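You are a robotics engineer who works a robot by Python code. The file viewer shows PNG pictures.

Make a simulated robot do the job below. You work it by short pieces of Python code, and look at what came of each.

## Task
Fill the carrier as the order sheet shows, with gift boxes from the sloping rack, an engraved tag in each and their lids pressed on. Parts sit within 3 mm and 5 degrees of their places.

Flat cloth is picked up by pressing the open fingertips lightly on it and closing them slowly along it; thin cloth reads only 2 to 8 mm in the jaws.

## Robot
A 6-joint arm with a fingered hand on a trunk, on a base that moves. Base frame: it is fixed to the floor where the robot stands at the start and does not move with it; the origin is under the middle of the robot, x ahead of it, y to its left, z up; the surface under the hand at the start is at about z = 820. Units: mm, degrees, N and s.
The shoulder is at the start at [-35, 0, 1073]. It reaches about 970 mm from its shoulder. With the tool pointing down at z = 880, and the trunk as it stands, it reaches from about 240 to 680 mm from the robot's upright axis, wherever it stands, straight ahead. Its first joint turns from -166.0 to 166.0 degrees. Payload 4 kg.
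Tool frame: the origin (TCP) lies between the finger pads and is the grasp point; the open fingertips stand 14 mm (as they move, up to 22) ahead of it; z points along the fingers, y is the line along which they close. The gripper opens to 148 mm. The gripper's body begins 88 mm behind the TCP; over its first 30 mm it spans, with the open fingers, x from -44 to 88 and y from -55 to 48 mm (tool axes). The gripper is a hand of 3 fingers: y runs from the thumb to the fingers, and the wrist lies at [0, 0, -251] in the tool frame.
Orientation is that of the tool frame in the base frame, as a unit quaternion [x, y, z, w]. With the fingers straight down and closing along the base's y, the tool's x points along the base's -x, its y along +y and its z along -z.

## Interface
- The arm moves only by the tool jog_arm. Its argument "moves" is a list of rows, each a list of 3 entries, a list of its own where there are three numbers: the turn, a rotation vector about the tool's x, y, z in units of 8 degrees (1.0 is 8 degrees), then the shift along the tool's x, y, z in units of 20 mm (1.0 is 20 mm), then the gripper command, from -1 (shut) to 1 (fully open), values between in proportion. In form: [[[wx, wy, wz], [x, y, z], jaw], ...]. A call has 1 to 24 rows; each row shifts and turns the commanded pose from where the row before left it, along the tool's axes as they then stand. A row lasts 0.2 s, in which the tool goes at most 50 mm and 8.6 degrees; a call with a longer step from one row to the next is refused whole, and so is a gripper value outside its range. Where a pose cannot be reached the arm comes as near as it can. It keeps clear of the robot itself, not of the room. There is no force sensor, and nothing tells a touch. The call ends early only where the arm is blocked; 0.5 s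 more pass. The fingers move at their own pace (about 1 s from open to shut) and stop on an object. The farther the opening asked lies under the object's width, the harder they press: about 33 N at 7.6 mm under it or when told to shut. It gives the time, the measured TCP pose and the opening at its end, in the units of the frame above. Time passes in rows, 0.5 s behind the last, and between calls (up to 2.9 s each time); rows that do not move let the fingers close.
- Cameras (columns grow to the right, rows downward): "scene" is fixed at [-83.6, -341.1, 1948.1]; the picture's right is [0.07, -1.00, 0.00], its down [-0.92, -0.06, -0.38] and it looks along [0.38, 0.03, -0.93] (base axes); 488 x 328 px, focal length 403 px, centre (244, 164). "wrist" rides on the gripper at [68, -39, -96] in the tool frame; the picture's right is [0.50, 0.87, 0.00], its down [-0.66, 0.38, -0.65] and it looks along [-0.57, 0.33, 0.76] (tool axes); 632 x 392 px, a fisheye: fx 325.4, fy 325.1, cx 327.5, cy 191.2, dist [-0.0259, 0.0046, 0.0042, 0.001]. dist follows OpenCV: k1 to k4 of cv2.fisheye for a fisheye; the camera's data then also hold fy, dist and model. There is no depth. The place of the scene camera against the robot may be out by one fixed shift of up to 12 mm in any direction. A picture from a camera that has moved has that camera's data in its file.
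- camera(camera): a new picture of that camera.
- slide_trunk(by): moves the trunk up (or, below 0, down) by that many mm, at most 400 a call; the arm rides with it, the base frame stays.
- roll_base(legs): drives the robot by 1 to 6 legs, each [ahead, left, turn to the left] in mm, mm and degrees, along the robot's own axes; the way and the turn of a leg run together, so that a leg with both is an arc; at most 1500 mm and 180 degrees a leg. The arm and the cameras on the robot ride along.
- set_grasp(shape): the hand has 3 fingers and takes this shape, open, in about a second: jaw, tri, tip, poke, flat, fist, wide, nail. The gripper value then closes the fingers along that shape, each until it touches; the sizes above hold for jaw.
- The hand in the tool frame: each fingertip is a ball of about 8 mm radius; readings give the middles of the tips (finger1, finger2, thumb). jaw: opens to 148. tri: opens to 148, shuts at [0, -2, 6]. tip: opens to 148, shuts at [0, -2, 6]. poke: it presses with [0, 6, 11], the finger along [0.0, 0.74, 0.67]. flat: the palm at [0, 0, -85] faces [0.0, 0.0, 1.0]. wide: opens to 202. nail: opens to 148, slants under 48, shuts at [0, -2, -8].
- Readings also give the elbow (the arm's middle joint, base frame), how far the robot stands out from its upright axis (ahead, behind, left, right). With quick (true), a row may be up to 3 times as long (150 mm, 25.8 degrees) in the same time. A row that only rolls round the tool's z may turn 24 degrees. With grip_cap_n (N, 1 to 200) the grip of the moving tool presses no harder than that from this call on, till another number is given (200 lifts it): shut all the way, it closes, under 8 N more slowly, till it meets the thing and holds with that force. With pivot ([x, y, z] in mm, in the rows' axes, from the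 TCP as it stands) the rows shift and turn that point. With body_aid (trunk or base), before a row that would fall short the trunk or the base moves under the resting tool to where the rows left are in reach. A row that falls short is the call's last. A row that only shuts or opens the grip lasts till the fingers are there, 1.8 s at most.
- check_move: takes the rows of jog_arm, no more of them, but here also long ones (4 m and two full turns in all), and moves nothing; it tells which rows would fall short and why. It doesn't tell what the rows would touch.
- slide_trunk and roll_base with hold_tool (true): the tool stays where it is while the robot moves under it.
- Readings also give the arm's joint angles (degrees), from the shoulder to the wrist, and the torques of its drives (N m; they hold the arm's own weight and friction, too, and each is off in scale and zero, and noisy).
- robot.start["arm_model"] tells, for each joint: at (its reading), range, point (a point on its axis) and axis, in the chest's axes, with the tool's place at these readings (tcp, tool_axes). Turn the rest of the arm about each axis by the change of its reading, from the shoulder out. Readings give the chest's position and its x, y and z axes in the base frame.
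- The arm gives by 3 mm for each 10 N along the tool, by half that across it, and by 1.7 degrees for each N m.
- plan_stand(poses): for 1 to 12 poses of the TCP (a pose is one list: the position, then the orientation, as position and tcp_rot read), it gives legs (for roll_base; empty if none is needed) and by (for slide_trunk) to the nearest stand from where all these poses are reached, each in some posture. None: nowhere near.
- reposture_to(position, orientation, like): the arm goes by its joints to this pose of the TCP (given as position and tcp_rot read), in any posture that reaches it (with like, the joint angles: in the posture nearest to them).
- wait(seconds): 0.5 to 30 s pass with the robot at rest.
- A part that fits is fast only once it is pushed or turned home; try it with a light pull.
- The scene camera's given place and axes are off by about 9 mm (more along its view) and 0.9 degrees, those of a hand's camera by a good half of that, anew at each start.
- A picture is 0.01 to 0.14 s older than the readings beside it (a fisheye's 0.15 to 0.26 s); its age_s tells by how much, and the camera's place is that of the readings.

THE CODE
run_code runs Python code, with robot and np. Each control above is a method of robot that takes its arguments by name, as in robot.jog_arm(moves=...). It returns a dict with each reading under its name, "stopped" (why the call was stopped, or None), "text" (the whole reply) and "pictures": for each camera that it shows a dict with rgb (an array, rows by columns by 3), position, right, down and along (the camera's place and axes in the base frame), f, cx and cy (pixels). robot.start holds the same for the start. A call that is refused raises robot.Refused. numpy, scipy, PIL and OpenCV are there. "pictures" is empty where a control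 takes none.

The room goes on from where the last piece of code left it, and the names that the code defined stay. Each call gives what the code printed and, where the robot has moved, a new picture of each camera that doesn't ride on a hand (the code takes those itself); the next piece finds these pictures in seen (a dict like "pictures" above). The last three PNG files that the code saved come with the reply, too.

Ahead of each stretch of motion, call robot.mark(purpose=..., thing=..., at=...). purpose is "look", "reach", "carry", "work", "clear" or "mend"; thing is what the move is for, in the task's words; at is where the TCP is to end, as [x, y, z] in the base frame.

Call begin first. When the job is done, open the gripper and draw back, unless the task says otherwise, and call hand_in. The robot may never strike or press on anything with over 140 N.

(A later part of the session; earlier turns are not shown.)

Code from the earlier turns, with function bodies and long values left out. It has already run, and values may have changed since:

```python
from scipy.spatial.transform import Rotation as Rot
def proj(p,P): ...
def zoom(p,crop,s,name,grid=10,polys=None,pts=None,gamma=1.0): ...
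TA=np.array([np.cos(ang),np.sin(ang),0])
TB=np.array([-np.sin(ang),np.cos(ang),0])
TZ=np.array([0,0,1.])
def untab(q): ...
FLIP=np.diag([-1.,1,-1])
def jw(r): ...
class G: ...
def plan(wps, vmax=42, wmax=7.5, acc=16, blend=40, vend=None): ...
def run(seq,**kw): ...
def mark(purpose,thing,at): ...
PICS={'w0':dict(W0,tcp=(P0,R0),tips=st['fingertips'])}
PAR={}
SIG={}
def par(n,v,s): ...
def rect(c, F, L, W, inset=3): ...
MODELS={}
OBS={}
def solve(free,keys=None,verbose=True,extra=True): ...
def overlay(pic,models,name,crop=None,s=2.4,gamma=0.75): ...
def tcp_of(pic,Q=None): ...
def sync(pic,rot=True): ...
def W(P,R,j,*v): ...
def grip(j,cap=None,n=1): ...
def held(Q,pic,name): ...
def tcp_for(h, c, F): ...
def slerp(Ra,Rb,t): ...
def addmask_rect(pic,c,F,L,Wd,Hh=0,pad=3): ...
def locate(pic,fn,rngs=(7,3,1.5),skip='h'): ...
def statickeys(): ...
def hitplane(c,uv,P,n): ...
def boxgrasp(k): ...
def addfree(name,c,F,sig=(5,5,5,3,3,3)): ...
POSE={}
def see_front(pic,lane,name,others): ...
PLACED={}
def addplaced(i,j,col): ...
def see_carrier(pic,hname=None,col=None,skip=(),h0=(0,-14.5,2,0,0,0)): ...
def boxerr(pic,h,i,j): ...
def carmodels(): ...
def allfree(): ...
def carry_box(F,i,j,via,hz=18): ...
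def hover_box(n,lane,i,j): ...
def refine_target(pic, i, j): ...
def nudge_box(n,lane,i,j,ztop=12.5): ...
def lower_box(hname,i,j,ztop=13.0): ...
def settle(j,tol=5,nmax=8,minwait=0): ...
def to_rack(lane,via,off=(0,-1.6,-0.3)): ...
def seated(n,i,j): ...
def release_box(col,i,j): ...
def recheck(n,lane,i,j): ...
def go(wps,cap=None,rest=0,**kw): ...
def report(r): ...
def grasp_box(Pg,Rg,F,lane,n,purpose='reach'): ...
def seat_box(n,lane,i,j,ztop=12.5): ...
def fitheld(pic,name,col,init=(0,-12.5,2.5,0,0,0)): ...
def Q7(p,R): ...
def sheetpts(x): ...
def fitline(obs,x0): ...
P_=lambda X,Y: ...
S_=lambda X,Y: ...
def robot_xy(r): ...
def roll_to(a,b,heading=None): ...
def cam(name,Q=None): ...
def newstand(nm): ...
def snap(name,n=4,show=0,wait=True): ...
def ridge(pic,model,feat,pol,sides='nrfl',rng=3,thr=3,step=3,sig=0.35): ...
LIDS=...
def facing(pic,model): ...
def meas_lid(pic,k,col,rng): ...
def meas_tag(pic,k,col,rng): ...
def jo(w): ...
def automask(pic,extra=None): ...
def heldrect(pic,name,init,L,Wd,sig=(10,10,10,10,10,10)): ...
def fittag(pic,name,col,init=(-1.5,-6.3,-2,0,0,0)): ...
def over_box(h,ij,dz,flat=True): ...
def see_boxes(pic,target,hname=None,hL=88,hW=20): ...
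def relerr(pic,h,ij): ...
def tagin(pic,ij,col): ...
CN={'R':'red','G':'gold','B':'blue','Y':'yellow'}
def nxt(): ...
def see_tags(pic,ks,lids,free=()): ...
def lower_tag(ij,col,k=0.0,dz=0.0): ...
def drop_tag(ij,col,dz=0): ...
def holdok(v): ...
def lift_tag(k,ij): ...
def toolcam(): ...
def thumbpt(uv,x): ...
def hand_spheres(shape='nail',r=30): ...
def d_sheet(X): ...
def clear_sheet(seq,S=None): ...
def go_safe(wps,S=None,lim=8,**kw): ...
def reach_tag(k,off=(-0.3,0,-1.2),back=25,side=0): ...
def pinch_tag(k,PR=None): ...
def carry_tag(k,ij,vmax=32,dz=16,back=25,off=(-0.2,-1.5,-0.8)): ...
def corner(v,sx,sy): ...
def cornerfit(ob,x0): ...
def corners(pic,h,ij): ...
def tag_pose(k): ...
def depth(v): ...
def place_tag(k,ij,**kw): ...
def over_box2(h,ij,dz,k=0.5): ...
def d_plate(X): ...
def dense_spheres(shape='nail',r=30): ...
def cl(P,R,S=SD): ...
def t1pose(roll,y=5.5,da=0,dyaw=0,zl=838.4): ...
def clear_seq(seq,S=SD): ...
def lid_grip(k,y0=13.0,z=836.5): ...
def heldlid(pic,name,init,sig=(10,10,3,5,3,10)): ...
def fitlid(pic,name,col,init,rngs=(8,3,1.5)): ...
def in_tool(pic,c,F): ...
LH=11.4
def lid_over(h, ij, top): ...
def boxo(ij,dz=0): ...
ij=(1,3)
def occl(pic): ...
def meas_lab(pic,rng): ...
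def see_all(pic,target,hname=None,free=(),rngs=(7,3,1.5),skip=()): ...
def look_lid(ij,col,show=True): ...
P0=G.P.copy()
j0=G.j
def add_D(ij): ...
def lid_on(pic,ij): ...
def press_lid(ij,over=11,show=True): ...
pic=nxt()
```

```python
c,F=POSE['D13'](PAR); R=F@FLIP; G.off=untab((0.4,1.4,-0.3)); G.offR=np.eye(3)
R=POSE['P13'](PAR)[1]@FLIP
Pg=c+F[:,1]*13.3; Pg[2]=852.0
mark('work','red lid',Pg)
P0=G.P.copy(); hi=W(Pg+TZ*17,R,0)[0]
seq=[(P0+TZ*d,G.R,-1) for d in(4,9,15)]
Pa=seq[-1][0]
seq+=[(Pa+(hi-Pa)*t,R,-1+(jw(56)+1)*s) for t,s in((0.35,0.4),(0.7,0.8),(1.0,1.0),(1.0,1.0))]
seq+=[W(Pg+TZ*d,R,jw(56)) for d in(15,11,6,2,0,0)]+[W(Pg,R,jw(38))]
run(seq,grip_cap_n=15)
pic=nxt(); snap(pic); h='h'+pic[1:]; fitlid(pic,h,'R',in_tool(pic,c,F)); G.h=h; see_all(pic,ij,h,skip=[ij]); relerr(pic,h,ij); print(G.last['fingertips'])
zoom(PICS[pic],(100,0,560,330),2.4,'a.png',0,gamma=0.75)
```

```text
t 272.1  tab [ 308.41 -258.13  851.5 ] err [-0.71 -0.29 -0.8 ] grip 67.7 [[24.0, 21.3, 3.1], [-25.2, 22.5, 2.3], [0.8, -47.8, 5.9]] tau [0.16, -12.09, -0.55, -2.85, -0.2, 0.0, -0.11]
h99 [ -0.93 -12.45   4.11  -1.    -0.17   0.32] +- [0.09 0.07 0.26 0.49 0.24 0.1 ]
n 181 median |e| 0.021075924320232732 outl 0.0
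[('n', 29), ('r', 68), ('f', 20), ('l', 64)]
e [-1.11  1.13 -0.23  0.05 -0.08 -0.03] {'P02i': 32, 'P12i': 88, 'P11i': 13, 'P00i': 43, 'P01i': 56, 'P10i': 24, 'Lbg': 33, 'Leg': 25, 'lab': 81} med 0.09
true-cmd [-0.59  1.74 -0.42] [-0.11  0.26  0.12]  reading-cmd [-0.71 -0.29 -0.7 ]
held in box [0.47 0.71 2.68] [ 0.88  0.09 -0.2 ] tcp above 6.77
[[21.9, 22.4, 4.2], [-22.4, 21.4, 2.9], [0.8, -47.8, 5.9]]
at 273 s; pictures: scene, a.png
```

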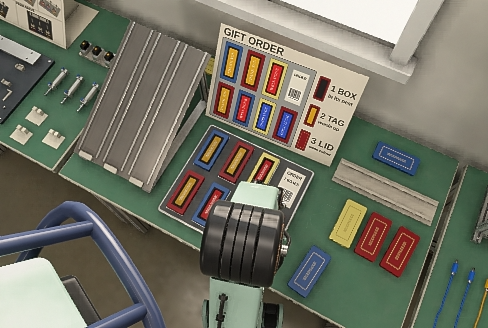

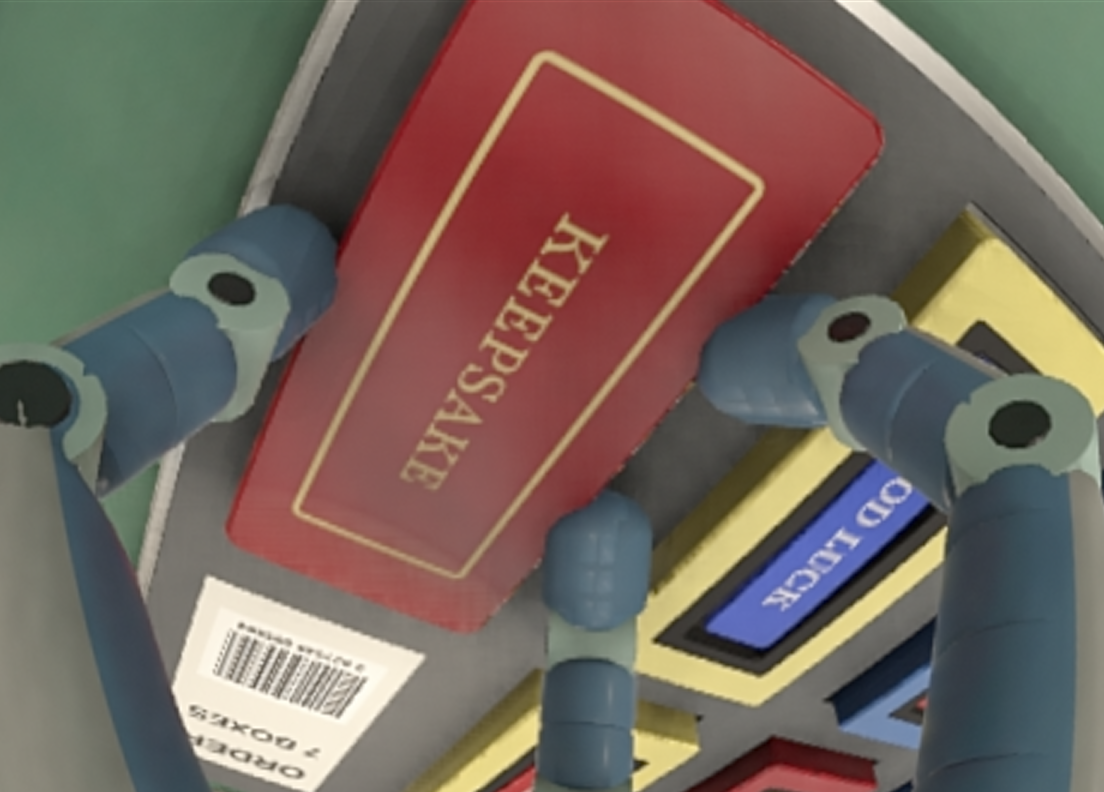

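```python
P0=G.P.copy(); G.P0=P0
run([(P0+TZ*d+TA*a,G.R,G.j) for d,a in((2,0),(5,0),(9,0),(12,0),(13,3),(13,7))])
look_lid(ij,'R',show=False); zoom(PICS[G.pic],(260,0,520,160),5,'a.png',0,gamma=0.6)
```

```text
t 274.2  tab [ 315.66 -258.25  864.3 ] err [-0.46 -0.41 -1.  ] grip 66.0 [[21.7, 20.6, 3.0], [-22.4, 21.4, 2.9], [0.8, -47.8, 5.9]] tau [0.13, -12.02, -0.54, -3.42, -0.19, 0.04, -0.07]
h100 [ -0.86 -12.74   4.2   -1.23  -0.03   0.24] +- [0.09 0.07 0.25 0.49 0.23 0.1 ]
n 181 median |e| 0.021541570583155843 outl 0.0
[('n', 30), ('r', 67), ('f', 20), ('l', 64)]
e [ 0.17 -0.52 -0.16  0.04 -0.08 -0.06] {'P02i': 35, 'P12i': 84, 'P11i': 13, 'P00i': 44, 'P01i': 61, 'P10i': 21, 'Lbg': 40, 'Leg': 18, 'lab': 60} med 0.09
true-cmd [-0.5   1.38 -0.06] [-0.11  0.27  0.12]  reading-cmd [-0.59 -0.36 -1.  ]
held in box [ 7.49  0.28 15.96] [ 1.11  0.24 -0.12] tcp above 20.14
grip 66.0 [[21.7, 20.6, 3.0], [-22.4, 21.4, 2.9], [0.8, -47.8, 5.9]] tau [0.44, -11.86, -0.68, -3.0, -0.12, 0.01, -0.14]
at 275 s; pictures: scene, a.png
```

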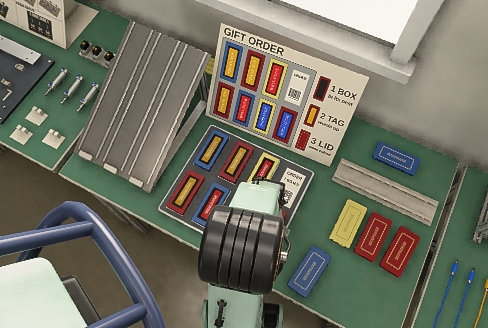

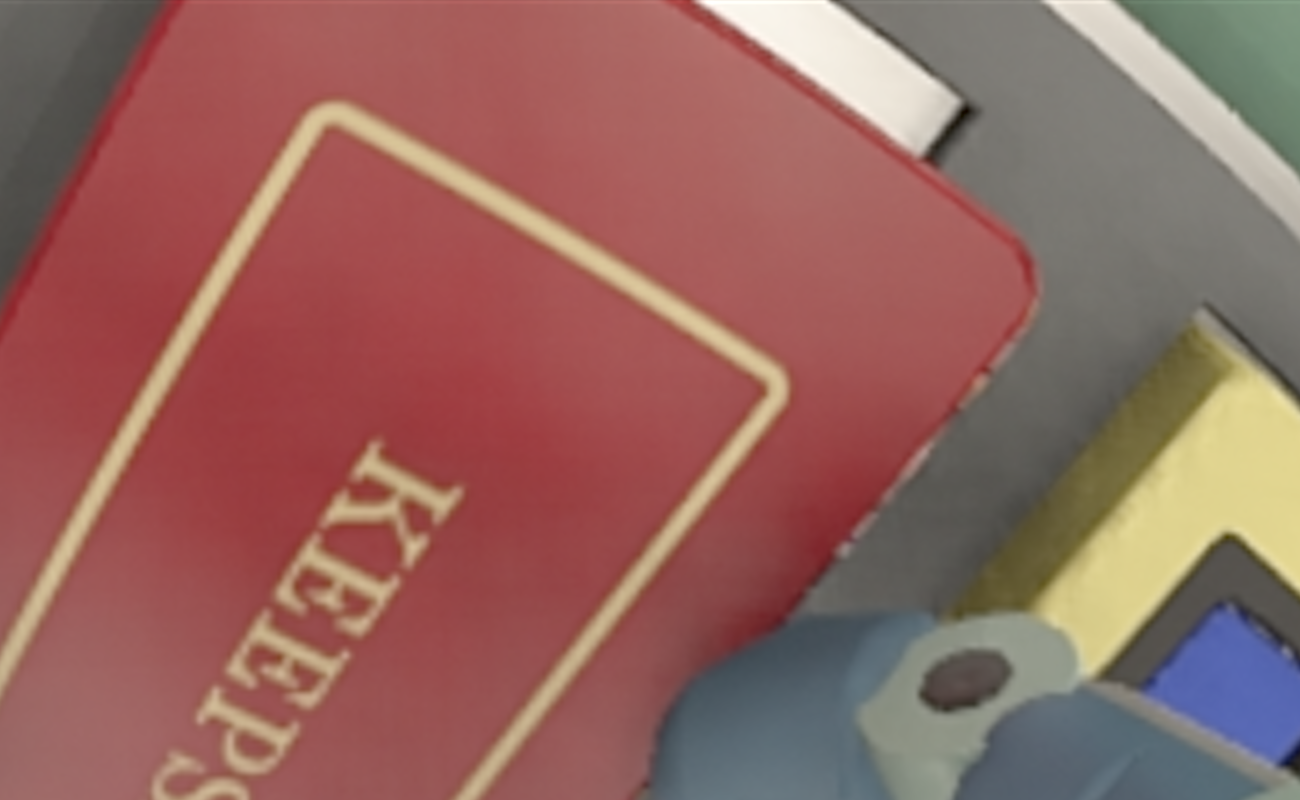

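```python
def lid_at(h,ij,top,da=0,db=0):
    P,R=lid_over(h,ij,top); return P+TA*da+TB*db,R
mark('carry','red box',lid_at(PAR[G.h],ij,2.2)[0])
go([W(*lid_at(PAR[G.h],ij,11,0.3),G.j,5),W(*lid_at(PAR[G.h],ij,8,0.3),G.j,3)],vmax=5,acc=6,wmax=3,blend=2)
e,r=look_lid(ij,'R',show=False)
```

```text
t 275.5  tab [ 309.79 -258.29  856.5 ] err [ 0.91 -0.48 -0.59] grip 65.9 [[21.7, 20.6, 3.0], [-22.4, 21.4, 2.9], [0.8, -47.8, 5.9]] tau [0.02, -11.85, -0.52, -2.82, -0.16, -0.06, -0.11]
h101 [ -0.84 -12.8    4.31  -1.12  -0.57   0.14] +- [0.09 0.07 0.26 0.5  0.24 0.1 ]
n 181 median |e| 0.019168338295927963 outl 0.0
[('n', 29), ('r', 68), ('f', 20), ('l', 64)]
e [ 0.21 -1.06 -1.26  0.12 -0.05  0.04] {'P02i': 32, 'P12i': 85, 'P11i': 13, 'P00i': 44, 'P01i': 56, 'P10i': 23, 'Lbg': 37, 'Leg': 26, 'lab': 86} med 0.08
true-cmd [ 0.23  1.01 -0.4 ] [0.29 0.14 0.03]  reading-cmd [ 0.91 -0.48 -0.89]
held in box [ 1.01 -0.38  7.46] [ 0.29 -0.66  0.01] tcp above 11.58
grip 66.0 [[21.7, 20.6, 3.0], [-22.4, 21.4, 2.9], [0.8, -47.8, 5.9]] tau [0.42, -11.88, -0.58, -3.12, -0.12, -0.01, -0.14]
at 276 s; pictures: scene
```

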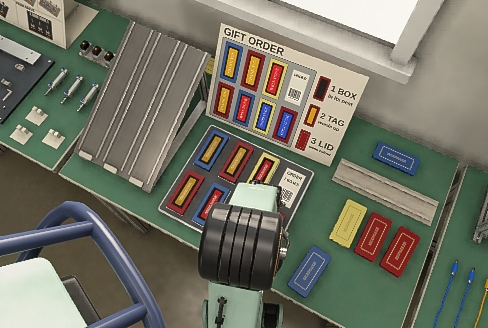

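```python
run([W(*lid_at(PAR[G.h],ij,t,0.0,-0.3),G.j) for t in(7.0,5.5,3.6,2.0)])
e,r=look_lid(ij,'R',show=False)
```

```text
t 277.0  tab [ 308.26 -257.54  850.4 ] err [ 0.33  0.15 -1.17] grip 66.0 [[21.2, 20.5, 2.3], [-22.4, 21.4, 2.9], [0.8, -47.8, 5.9]] tau [0.17, -11.75, -0.64, -2.36, -0.14, 0.05, -0.15]
h102 [ -0.88 -12.84   4.11  -1.37  -0.36   0.22] +- [0.09 0.07 0.25 0.5  0.23 0.1 ]
n 182 median |e| 0.02117281936879667 outl 0.0
[('n', 30), ('r', 68), ('f', 20), ('l', 64)]
e [ 0.5  -0.33  0.08  0.08 -0.12  0.02] {'P02i': 32, 'P12i': 88, 'P11i': 11, 'P00i': 44, 'P01i': 56, 'P10i': 27, 'Lbg': 33, 'Leg': 28, 'lab': 83} med 0.08
true-cmd [-0.19  0.98 -0.33] [-0.08  0.04 -0.02]  reading-cmd [ 0.2   0.2  -1.07]
held in box [-0.37 -0.41  2.35] [-0.12  0.1  -0.14] tcp above 6.13
grip 65.7 [[21.2, 20.5, 2.3], [-22.4, 21.4, 2.9], [0.8, -47.8, 5.9]] tau [0.41, -11.72, -0.6, -2.69, -0.17, 0.05, -0.14]
at 277 s; pictures: scene
```

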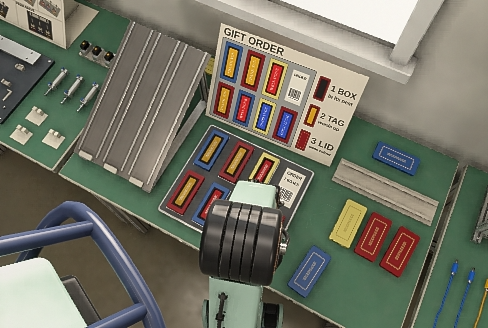

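```python
def release_lid(ij):
    mark('clear',CN[PLACED[ij]]+' lid',G.P+TZ*20)
    grip(jw(57)); settle(jw(57),minwait=0.4)
    pic=nxt(); snap(pic,wait=False); G.pic=pic; v=lid_on(pic,ij); return abs(v[2]-2.25)<0.7 and abs(v[3])<1.5 and abs(v[4])<0.7
def reach_lid(k,y0=13.3,r=56,up=26,marks=('La','Lb','Lc','Ld','Le','Lf'),off=(0.5,0.3,-1.0),j0=None):
    G.off=untab(off); G.offR=np.eye(3)
    Pg,Rg=lid_grip(k,y0,835.3); mark('reach',CN[LIDS[k][1]]+' lid',Pg)
    P1=G.P.copy(); P1[2]=882
    go([(P1,G.R,G.j if j0 is None else j0,16),W(Pg+TZ*46,Rg,jw(r)),W(Pg+TZ*18,Rg,jw(r),12)],blend=14)
    pic=nxt(); snap(pic); G.pic=pic; see_lids(pic,k)
def see_lids(pic,k):
    ks=[q for q in G.loose if q!='Lf' or k=='Lf']
    cam(pic); old=SIG['e_'+pic].copy()
    for rng in(8,3,1.5):
        for q in ks: meas_lid(pic,q,LIDS[q][1],rng)
        solve(['e_'+pic]+ks,[q for q in OBS if q[1][:2] in ks and q[1][-1]=='g' and q[0] not in('s5','w9','w10')],extra=False,verbose=False)
    print({q:PAR[q] for q in ks},'e',PAR['e_'+pic],[(s,len(q)) for s,q,_ in OBS[(pic,k+'g')]]); sync(pic)
    overlay(pic,[q+s for q in ks for s in 'go'],'a.png',None,2.0)
ok=release_lid((1,3)); print(ok)
if ok: reach_lid('Lb',y0=18.0)
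```

```text
t 279.0  tab [ 308.   -257.44  850.  ] err [ 0.07  0.25 -1.57] grip 99.5 [[49.4, 29.0, 5.3], [-51.9, 28.1, 6.2], [0.2, -57.1, 6.2]] tau [0.44, -10.73, -0.71, -2.8, -0.16, -0.03, -0.11]
  t 279.5 100.3 [[49.4, 29.0, 5.3], [-51.9, 28.1, 6.2], [0.2, -57.1, 6.2]] dz -1.3
e [-0.29 -1.57 -0.16 -0.05 -0.02 -0.07] {'P02i': 35, 'P12i': 108, 'P11i': 19, 'P00i': 48, 'P01i': 61, 'P10i': 27, 'Lbg': 33, 'Leg': 27, 'lab': 82} med 0.09
true-cmd [-0.14  1.2  -0.61] [-0.01 -0.14  0.06]  reading-cmd [ 0.44  0.41 -1.27]
D13 [-0.31 -0.55  2.3   0.04  0.1  -0.25] +- [0.09 0.06 0.25 0.49 0.23 0.09]
n 182 median |e| 0.020591398928989514 outl 0.0
True
t 282.1  tab [ 439.38 -450.24  852.1 ] err [ 0.51 -0.98 -2.2 ] grip 97.3 [[49.4, 27.6, 6.2], [-48.4, 27.3, 5.2], [0.0, -56.2, 6.4]] tau [1.36, -17.2, -0.63, -4.09, -0.22, -0.1, -0.09]
{'Lb': array([ 438.28, -466.89,   -3.56]), 'Lc': array([ 433.4 , -542.26,   -4.72]), 'Ld': array([ 426.82, -620.6 ,   -8.6 ]), 'Le': array([ 268.64, -418.82,  -10.18])} e [-0.82 -0.58 -0.34 -0.04 -0.09  0.07] [('n', 26), ('r', 62), ('f', 19), ('l', 59)]
true-cmd [-0.82  0.06 -0.  ] [0.04 0.15 0.04]  reading-cmd [ 0.42 -1.02 -1.7 ]
at 283 s; pictures: scene, a.png
```

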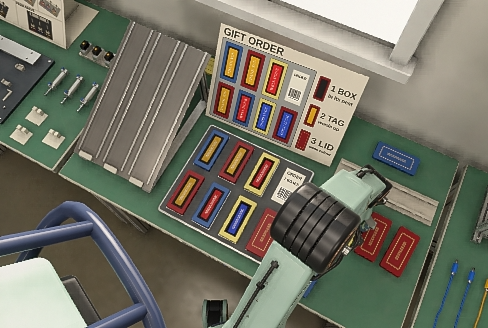

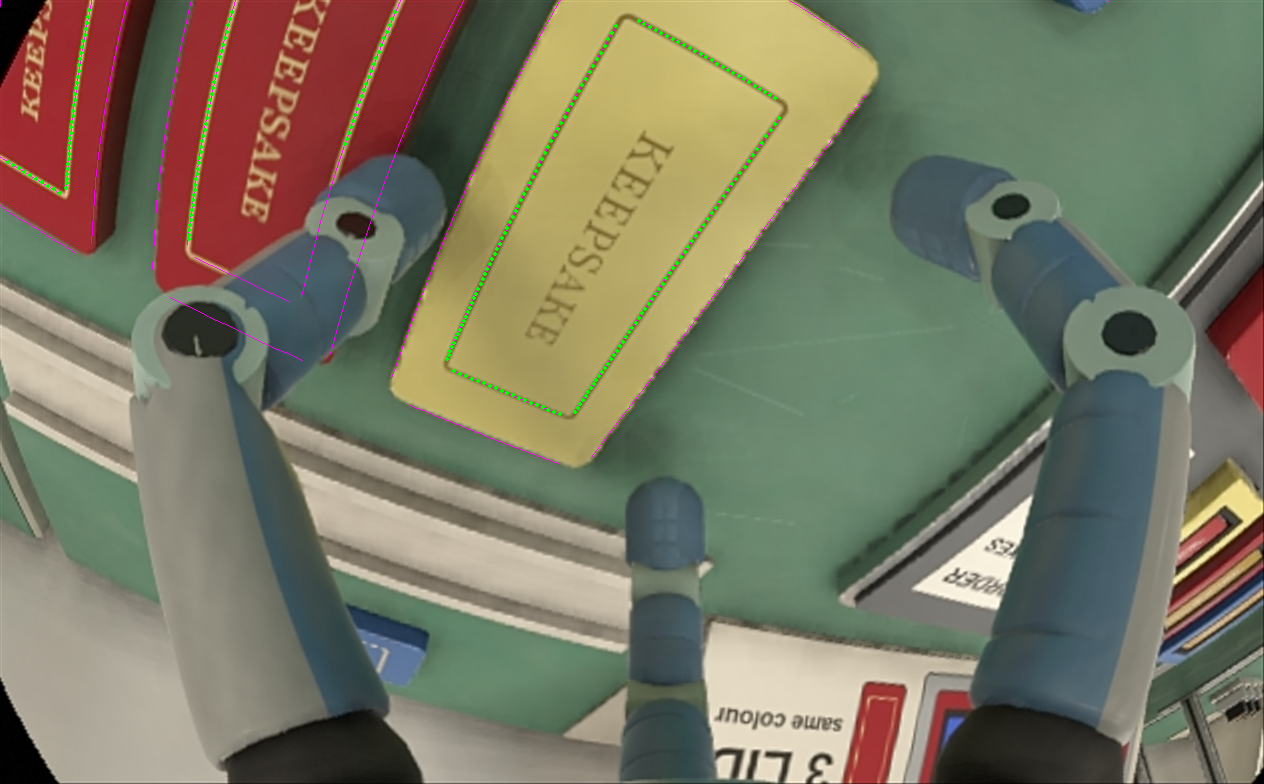

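```python
def gap(k,n):
    c,F=POSE[k](PAR); cn,Fn=POSE[n](PAR); e=c-F[:,1]*29.3; g=(e-(cn+Fn[:,1]*29.3))@Fn[:,1]; return g
print(gap('Lb','Lc'),gap('Lc','Ld'))
P,R=tcp_of(G.pic); c=cam(G.pic); t=np.array(G.last['fingertips'][2]); 
# thumb outline against circles round its reported middle
pl=[]
for rr in(7,9):
    X=P+R@t; v=X-c['position']; v/=np.linalg.norm(v); u=np.cross(v,[0,0,1]); u/=np.linalg.norm(u); w=np.cross(v,u)
    pl.append(proj(c,X+rr*(np.cos(np.linspace(0,6.3,40))[:,None]*u+np.sin(np.linspace(0,6.3,40))[:,None]*w)))
X=P+R@t; pl.append(proj(c,X+np.linspace(-12,12,9)[:,None]*R[:,1])); 
zoom(PICS[G.pic],(140,50,260,160),8,'a.png',0,pl,pts=proj(c,X+np.array([-10,-8,-6,0,6,8,10])[:,None]*R[:,1]),gamma=0.7)
```

```text
16.924582091732045 19.91606338233233
at 283 s; pictures: a.png
```

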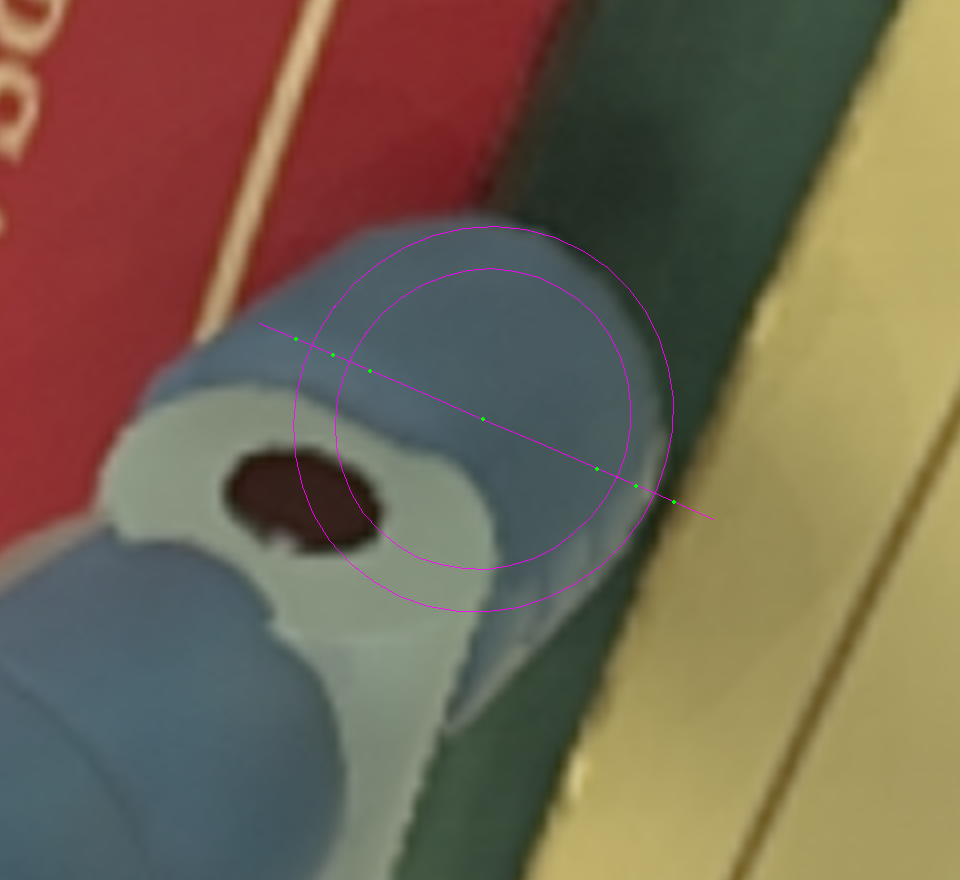

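```python
Pg,Rg=lid_grip('Lb',18.8,835.5)
seq=plan([W(Pg+TZ*11,Rg,G.j),W(Pg,Rg,G.j,3.5)],vmax=5,acc=6,blend=3)
run(seq)
pic=nxt(); snap(pic); 
def quick_lid(pic,k):
    h='h'+pic[1:]; fitlid(pic,h,LIDS[k][1],in_tool(pic,*POSE[k](PAR))); G.h=h; print('grip',G.last['grip_width'],G.last['fingertips']); return PAR[h]
quick_lid(pic,'Lb'); overlay(pic,[G.h+'g',G.h+'o','Lcg','Lco'],'a.png',(40,0,560,330),2.4)
```

```text
t 283.9  tab [ 440.12 -449.7   835.8 ] err [-0.15 -1.52  0.3 ] grip 97.3 [[49.4, 27.6, 6.2], [-48.4, 27.3, 5.2], [0.0, -56.2, 6.4]] tau [1.68, -15.58, -0.48, -3.12, -0.09, -0.04, -0.16]
h105 [ -0.79 -17.7    4.18   0.09   0.1    0.16] +- [0.09 0.06 0.24 0.5  0.22 0.09]
n 183 median |e| 0.025109534982646696 outl 0.0
[('n', 30), ('r', 68), ('f', 20), ('l', 65)]
grip 96.7 [[49.4, 27.6, 6.2], [-48.4, 27.3, 5.2], [0.0, -56.2, 6.4]]
at 284 s; pictures: scene, a.png
```

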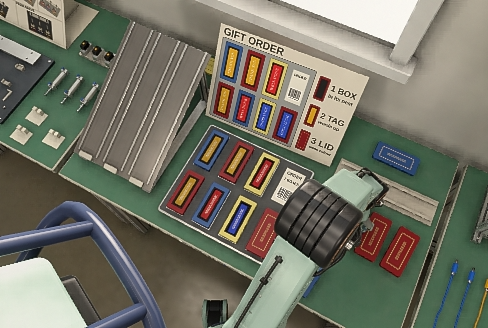

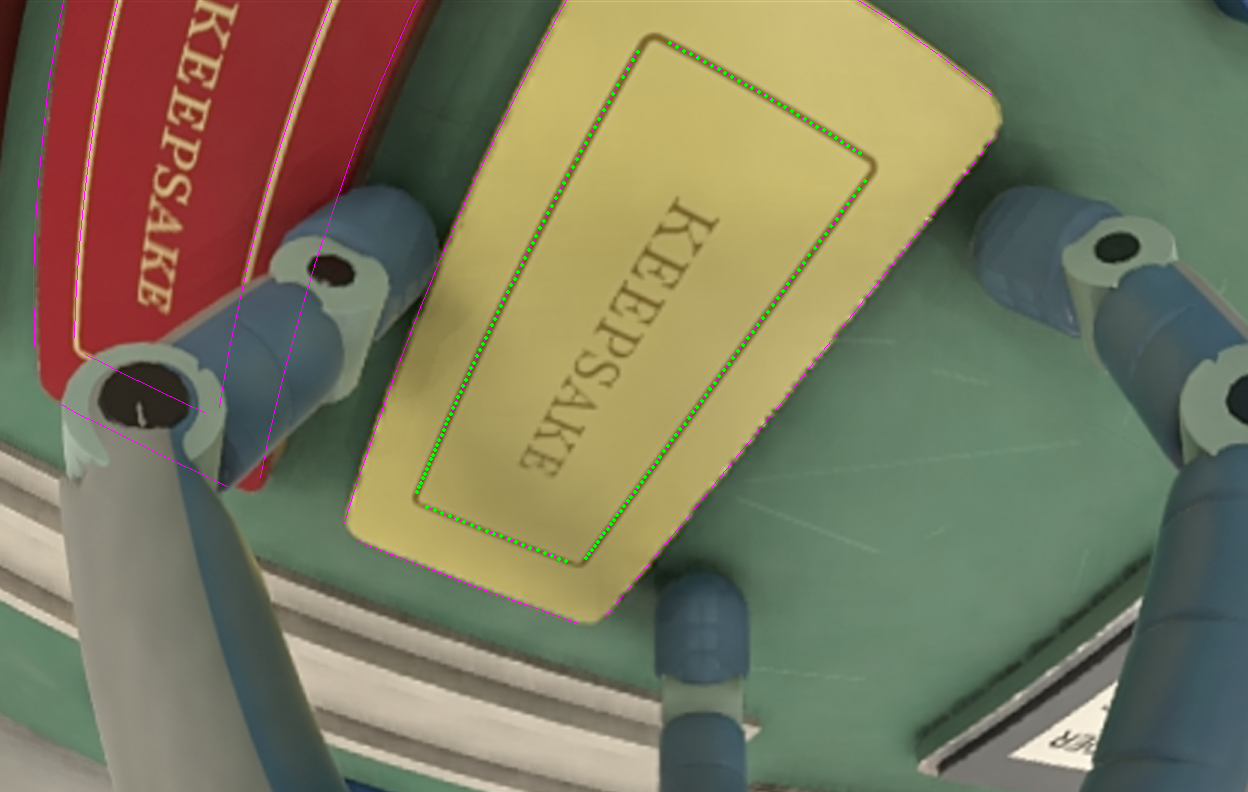

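```python
def lidok(v):
    t=np.array(G.last['fingertips']); gap_=t[:2,1].mean()-t[2,1]
    return 65<gap_<76 and abs(v[0])<6 and abs(v[1]+13)<3.5 and 2<v[2]<6 and abs(v[3])<4.5 and abs(v[4])<2 and abs(v[5])<3
def grab(k,dy=0):
    grip(jw(36),cap=15); pic=nxt(); snap(pic); G.pic=pic
    h='h'+pic[1:]; v=in_tool(pic,*POSE[k](PAR)); v[1]=-12.7; fitlid(pic,h,LIDS[k][1],v); G.h=h; print('grip',G.last['grip_width'],G.last['fingertips'])
    overlay(pic,[h+'g',h+'o'],'b.png',(100,0,560,330),2.0)
    if k in G.loose: G.loose.remove(k)
    return lidok(PAR[h])
def carry_lid(ij,col,off=(-0.2,1.0,-0.4),via=()):
    G.off=untab(off); G.offR=np.eye(3); v=PAR[G.h].copy(); v[1]-=0.5
    Ph,Rh=lid_over(v,ij,LH+3.2); mark('carry',CN[col]+' lid',lid_over(v,ij,2.2)[0])
    P1=G.P.copy(); P1[2]=882
    go([(G.P+TZ*10,G.R,G.j,8),(P1,G.R,G.j,18)]+list(via)+[W(Ph+TZ*17,Rh,G.j),W(Ph,Rh,G.j,8)],vmax=34,acc=9,blend=16)
    return look_lid(ij,col)
ok=grab('Lb'); print(ok)
if ok: e,r=carry_lid((1,2),'Y')
```

```text
t 285.3  tab [ 440.16 -449.79  835.9 ] err [-0.11 -1.61  0.4 ] grip 76.3 [[36.4, 21.7, 5.9], [-36.7, 23.3, 6.3], [-0.2, -49.0, 5.0]] tau [1.64, -15.86, -0.69, -3.24, -0.26, 0.09, -0.12]
h106 [ -1.03 -12.27   3.01  -0.95   0.08  -0.1 ] +- [0.09 0.07 0.25 0.48 0.23 0.1 ]
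n 182 median |e| 0.0256212680940639 outl 0.0
[('n', 30), ('r', 68), ('f', 20), ('l', 64)]
grip 66.7 [[22.9, 21.2, 3.7], [-24.0, 20.1, 4.0], [0.2, -47.4, 6.4]]
True
t 289.4  tab [ 311.26 -173.91  861.  ] err [ 0.93 -1.52 -1.91] grip 69.4 [[24.7, 17.3, 4.4], [-26.8, 18.7, 4.5], [0.3, -49.7, 6.5]] tau [0.55, -13.2, -0.62, -3.0, -0.07, -0.05, -0.16]
h107 [ -1.01 -14.85   3.6   -0.02   0.12  -0.39] +- [0.09 0.06 0.25 0.49 0.23 0.09]
n 182 median |e| 0.026936219740314484 outl 0.0
[('n', 30), ('r', 68), ('f', 20), ('l', 64)]
e [ 0.47  0.1  -0.6  -0.05 -0.1  -0.09] {'P02i': 69, 'P11i': 86, 'P00i': 63, 'P01i': 32, 'P10i': 15, 'D13g': 73} med 0.08
true-cmd [ 0.59  0.82 -1.28] [-0.15  0.11 -0.32]  reading-cmd [ 0.88 -1.65 -1.61]
held in box [ 0.68 -2.26 13.2 ] [-1.09  0.16 -0.03] tcp above 16.52
grip 69.3 [[25.2, 17.9, 3.9], [-26.8, 18.7, 4.5], [0.3, -49.7, 6.5]] tau [0.0, -13.03, -0.65, -3.25, -0.12, 0.01, -0.15]
at 290 s; pictures: scene, b.png, a.png
```

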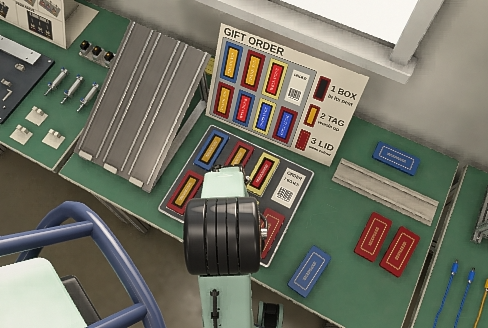

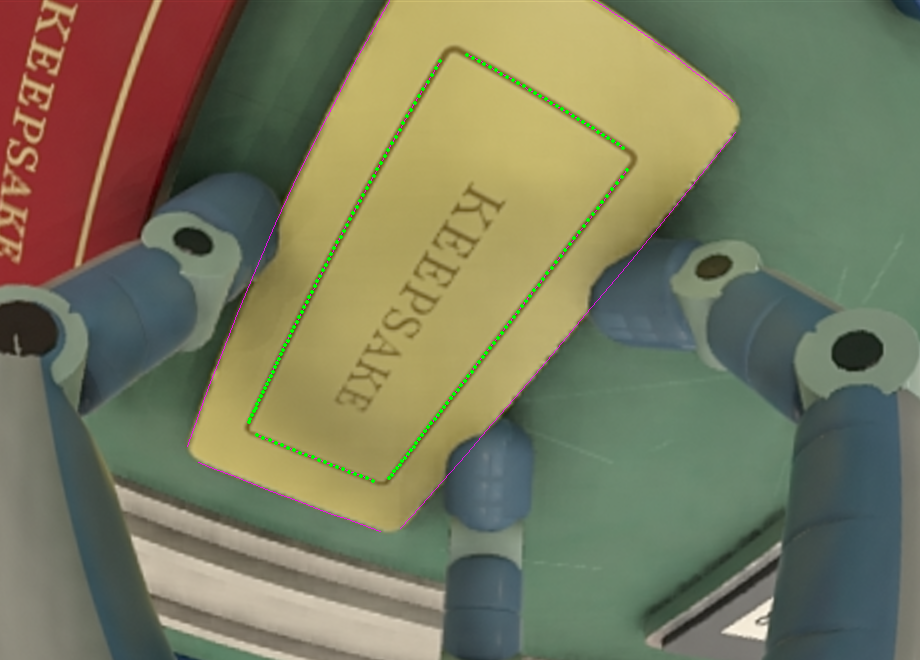

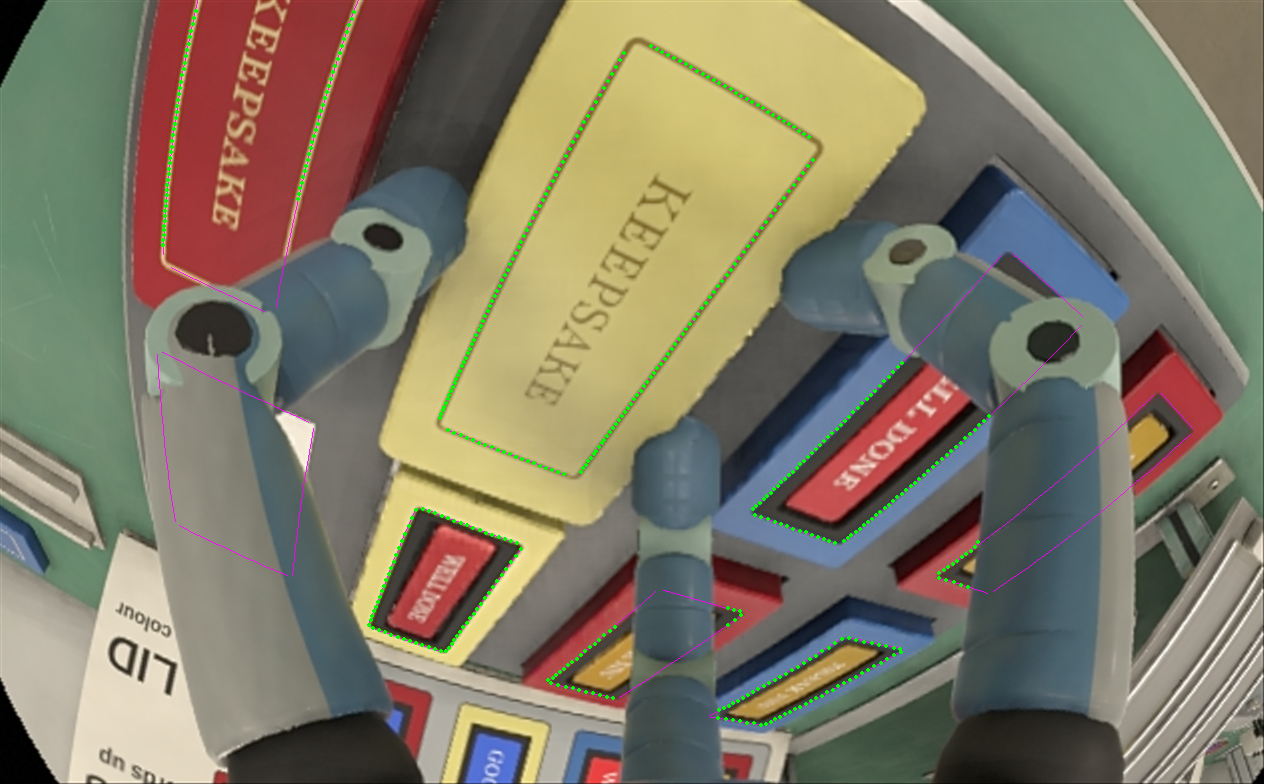

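```python
def seat_lid(ij,col,e):
    mark('work',CN[col]+' lid',lid_over(PAR[G.h],ij,2.2)[0])
    if np.abs(e[:2]).max()>1.3:
        run([W(*lid_over(PAR[G.h],ij,t),G.j) for t in(max(e[2]-0.3,12.9),12.7)]); e,r=look_lid(ij,col,show=False)
        if np.abs(e[:2]).max()>1.3: print('not centred'); return False
    h0=PAR[G.h].copy()
    run([W(*lid_over(h0,ij,t),G.j) for t in(12.3,10.8,8.5,6.0,3.8,2.2)])
    e,r=look_lid(ij,col,show=False); zoom(PICS[G.pic],(100,0,560,330),2.0,'a.png',0,gamma=0.75)
    return e[2]<4.2 and abs(r[0])<1.6 and abs(r[1])<0.9 and np.abs(PAR[G.h]-h0)[2]<1.2
ij=(1,2); ok=seat_lid(ij,'Y',e); print(ok)
```

```text
t 290.7  tab [ 310.42 -171.98  861.3 ] err [ 0.72 -1.81 -1.39] grip 69.3 [[25.2, 17.9, 3.9], [-26.8, 18.7, 4.5], [0.3, -49.7, 6.5]] tau [0.31, -13.03, -0.54, -2.74, -0.04, -0.08, -0.14]
h108 [ -1.04 -14.84   3.8    0.35  -0.44  -0.29] +- [0.09 0.06 0.25 0.49 0.23 0.09]
n 182 median |e| 0.028777106984781205 outl 0.0
[('n', 30), ('r', 68), ('f', 20), ('l', 64)]
e [ 0.27 -0.33 -0.94 -0.05 -0.1  -0.09] {'P02i': 67, 'P11i': 86, 'P00i': 61, 'P01i': 34, 'P10i': 19, 'D13g': 75} med 0.09
true-cmd [ 0.12  0.62 -1.09] [-0.08 -0.1  -0.34]  reading-cmd [ 0.67 -1.94 -1.39]
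held in box [-0.42 -0.18 12.67] [-0.29 -0.77 -0.12] tcp above 16.49
grip 69.3 [[25.2, 17.9, 3.9], [-26.8, 18.7, 4.5], [0.3, -49.7, 6.5]] tau [-0.32, -12.5, -0.47, -3.38, -0.14, -0.03, -0.11]
t 292.6  tab [ 310.03 -171.07  851.7 ] err [-0.13 -1.04 -0.61] grip 69.3 [[25.2, 17.9, 3.9], [-26.8, 18.7, 4.5], [0.3, -49.7, 6.5]] tau [-0.04, -13.27, -0.52, -2.47, -0.21, 0.14, -0.08]
h109 [ -1.08 -14.84   3.79   0.34  -0.39  -0.27] +- [0.09 0.06 0.25 0.49 0.23 0.09]
n 182 median |e| 0.029367401113913318 outl 0.0
[('n', 30), ('r', 68), ('f', 20), ('l', 64)]
e [-0.1   0.25 -0.61 -0.04 -0.09 -0.23] {'P02i': 62, 'P11i': 92, 'P00i': 61, 'P01i': 30, 'P10i': 15, 'D13g': 79} med 0.08
true-cmd [-0.4   0.67 -0.08] [-0.18 -0.17 -0.44]  reading-cmd [-0.27 -1.22 -0.41]
held in box [-0.5   0.02  3.26] [-0.08 -0.03 -0.13] tcp above 7.12
grip 69.3 [[25.2, 17.9, 3.9], [-26.8, 18.7, 4.5], [0.3, -49.7, 6.5]] tau [0.1, -13.0, -0.52, -3.04, -0.11, 0.06, -0.14]
True
at 293 s; pictures: scene, a.png
```

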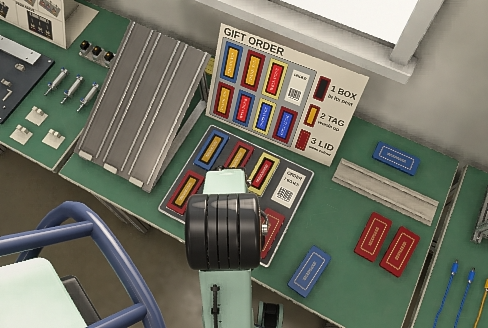

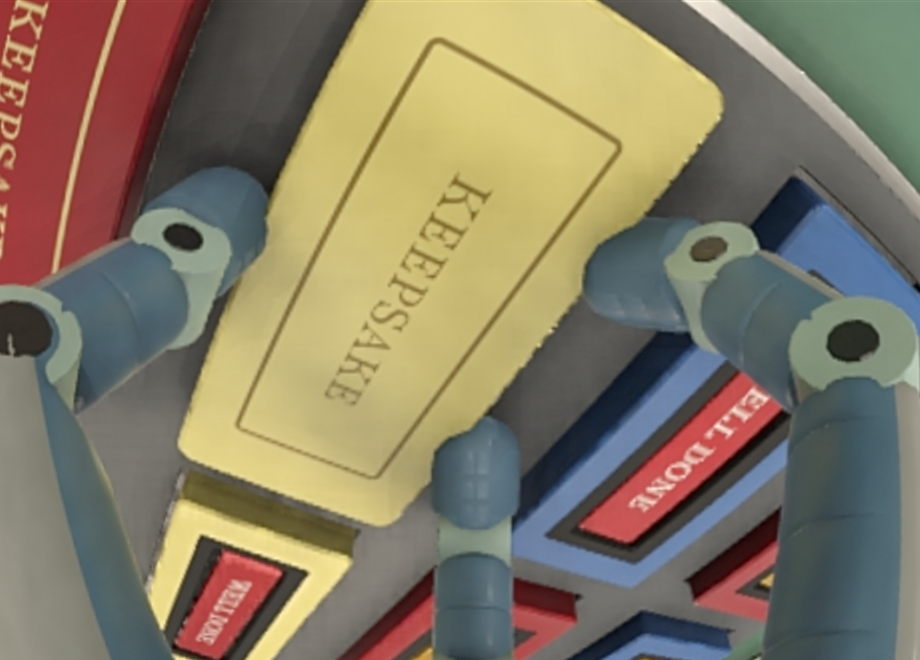

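```python
def finish_lid(ij):
    if not release_lid(ij):
        print('not down'); overlay(G.pic,['D%d%dg'%ij],'a.png',(100,0,560,330),2.0); return False
    r=press_lid(ij); return 7<r['position'][2]-G.P[2]<13
ok=finish_lid(ij); print(ok)
if ok: reach_lid('Lc',y0=17.3,off=(-0.3,0.0,-0.6))
```

```text
t 294.3  tab [ 309.79 -171.28  851.8 ] err [-0.36 -1.26 -0.51] grip 99.8 [[50.2, 29.2, 6.1], [-48.9, 29.4, 6.2], [-0.4, -58.0, 5.8]] tau [-0.19, -13.31, -0.56, -3.07, -0.12, -0.02, -0.15]
  t 294.8 99.9 [[50.2, 29.2, 6.1], [-48.9, 29.4, 6.2], [-0.2, -57.3, 6.0]] dz -0.5
e [-0.05  0.26 -0.54 -0.04 -0.09 -0.23] {'P02i': 64, 'P11i': 109, 'P00i': 61, 'P01i': 34, 'P10i': 23, 'D13g': 76} med 0.09
true-cmd [-0.44  0.66 -0.19] [-0.17 -0.18 -0.45]  reading-cmd [-0.36 -1.26 -0.51]
D12 [-0.34 -0.08  3.31 -0.01  0.06  0.09] +- [0.09 0.06 0.25 0.48 0.23 0.09]
n 182 median |e| 0.028698874819333142 outl 0.0
not down
False
at 295 s; pictures: scene, a.png
```

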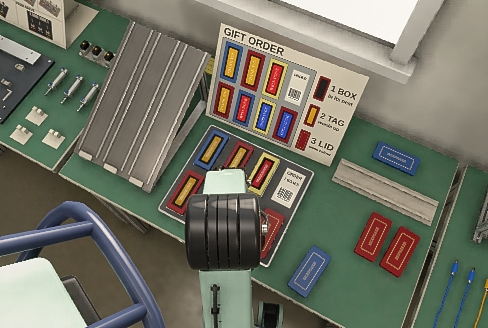

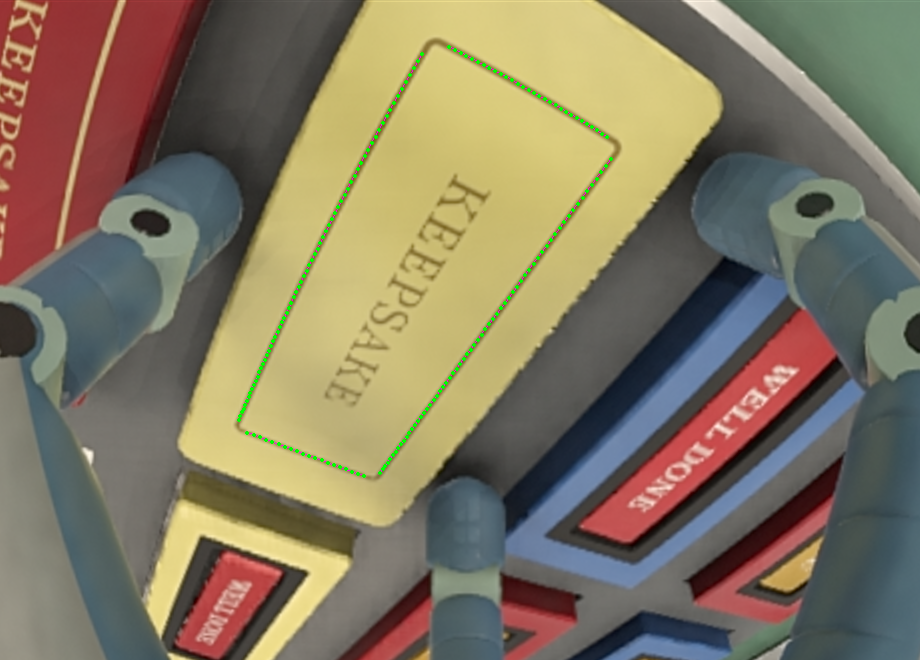

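```python
r=press_lid(ij)
pic=nxt(); snap(pic,wait=False); lid_on(pic,ij); overlay(pic,['D12g','D12o'],'a.png',(100,0,560,330),2.0)
```

```text
t 298.1  tab [ 310.52 -185.24  861.3 ] err [-0.32 -0.27  9.59] grip 37.0 [[17.8, 9.9, 4.0], [-17.6, 10.3, 3.6], [0.0, -28.9, 6.3]] tau [-0.26, -2.23, -0.54, 2.14, -0.11, 0.21, -0.17]
give 9.6 tcp over lid 13.9
e [ 0.99  0.84 -0.71  0.04 -0.07 -0.07] {'P02i': 67, 'P11i': 66, 'P00i': 66, 'P01i': 32, 'D13g': 78} med 0.09
true-cmd [-0.23  1.75  9.19] [ 0.31 -0.18 -0.38]  reading-cmd [-0.32 -0.27  9.59]
D12 [-0.3   0.37  1.89 -0.11  0.11  0.06] +- [0.1  0.11 0.3  0.5  0.28 0.12]
n 106 median |e| 0.014492460307444355 outl 0.0
at 298 s; pictures: scene, a.png
```

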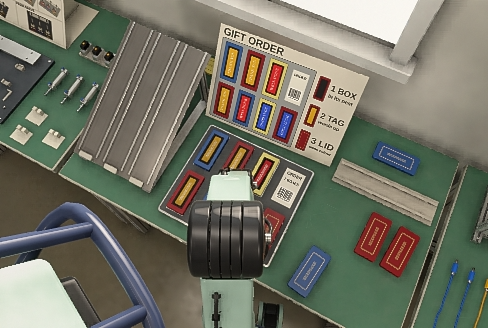

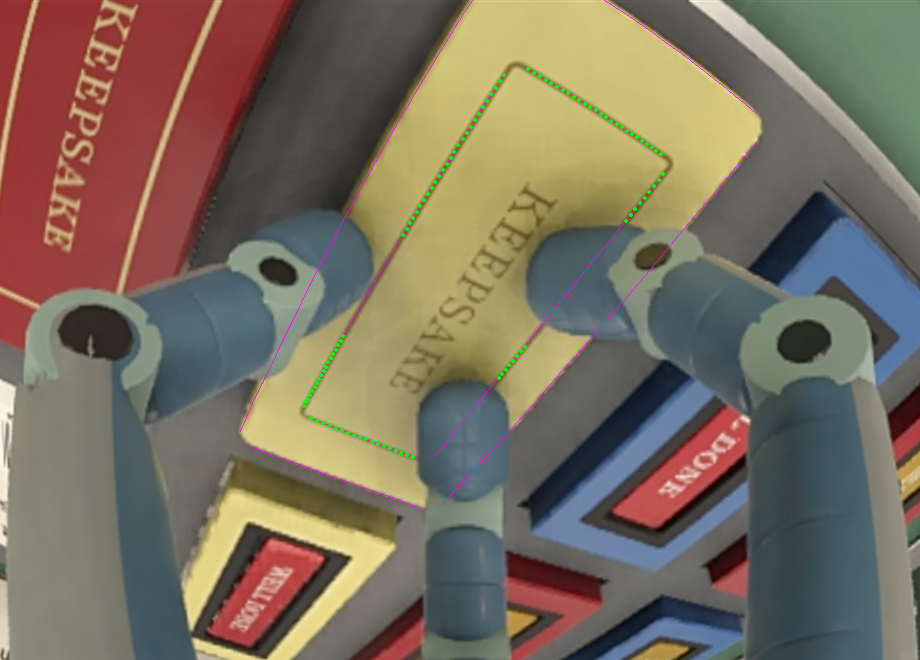

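```python
def press_lid(ij,over=11):
    c,F=POSE['D%d%d'%ij](PAR); Fb=POSE['P%d%d'%ij](PAR)[1]; R=G.Rpress if getattr(G,'Rpress',None) is not None else Fb@FLIP; c=c.copy(); c[2]=POSE['P%d%d'%ij](PAR)[0][2]+2.3
    G.off=G.off*[1,1,0]+TZ*(-0.5)
    zc=14.8; j=G.j; P0=G.P.copy(); top=W(c+TZ*(zc+10),R,-1)
    mark('work',CN[PLACED[ij]]+' lid',c+TZ*(zc-2))
    hi=P0.copy(); hi[2]=top[0][2]-2
    seq=[(P0+(hi-P0)*t,G.R,j) for t in(0.2,0.6,1.0)]
    seq+=[(hi+(top[0]-hi)*t,top[1],-1) for t in(0.3,0.7,1.0)]
    seq+=[W(c+TZ*(zc+d),R,-1) for d in(9,7,4.5,1.5,-2,-5,-8,-over)]
    seq+=[seq[-1]]
    r=run(seq)
    print('give %.1f'%(r['position'][2]-G.P[2]),'tcp over lid %.1f'%(r['position'][2]-c[2]))
    return r
def finish_lid(ij):
    mark('clear',CN[PLACED[ij]]+' lid',G.P+TZ*20)
    grip(jw(57)); settle(jw(57),minwait=0.4)
    pic=nxt(); snap(pic,wait=False); G.pic=pic; v=lid_on(pic,ij)
    if not(v[2]<4.3 and abs(v[3])<1.6 and abs(v[4])<0.9):
        print('not down'); overlay(G.pic,['D%d%dg'%ij],'a.png',(100,0,560,330),2.0); return False
    r=press_lid(ij); pic=nxt(); snap(pic,wait=False); G.pic=pic; v=lid_on(pic,ij); overlay(pic,['D%d%dg'%ij],'b.png',(100,0,560,330),2.0)
    return 7<r['position'][2]-G.P[2]<13 and v[2]<2.6
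reach_lid('Lc',y0=17.3,off=(-0.3,0.0,-0.6))
```

```text
t 301.3  tab [ 435.37 -525.81  853.3 ] err [ 0.25 -0.79 -0.6 ] grip 96.4 [[47.9, 28.0, 5.9], [-48.2, 27.8, 5.1], [0.2, -56.0, 6.3]] tau [2.09, -16.74, -0.71, -4.36, -0.17, -0.12, -0.11]
{'Lc': array([ 433.43, -542.23,   -4.67]), 'Ld': array([ 426.81, -620.66,   -8.53]), 'Le': array([ 268.63, -418.83,  -10.18])} e [ 0.27 -0.36 -0.7  -0.02 -0.07 -0.16] [('n', 26), ('r', 62), ('f', 19), ('l', 59)]
true-cmd [-1.21  0.2  -0.23] [-0.13  0.04 -0.22]  reading-cmd [ 0.29 -0.88 -0.6 ]
at 302 s; pictures: scene, a.png
```

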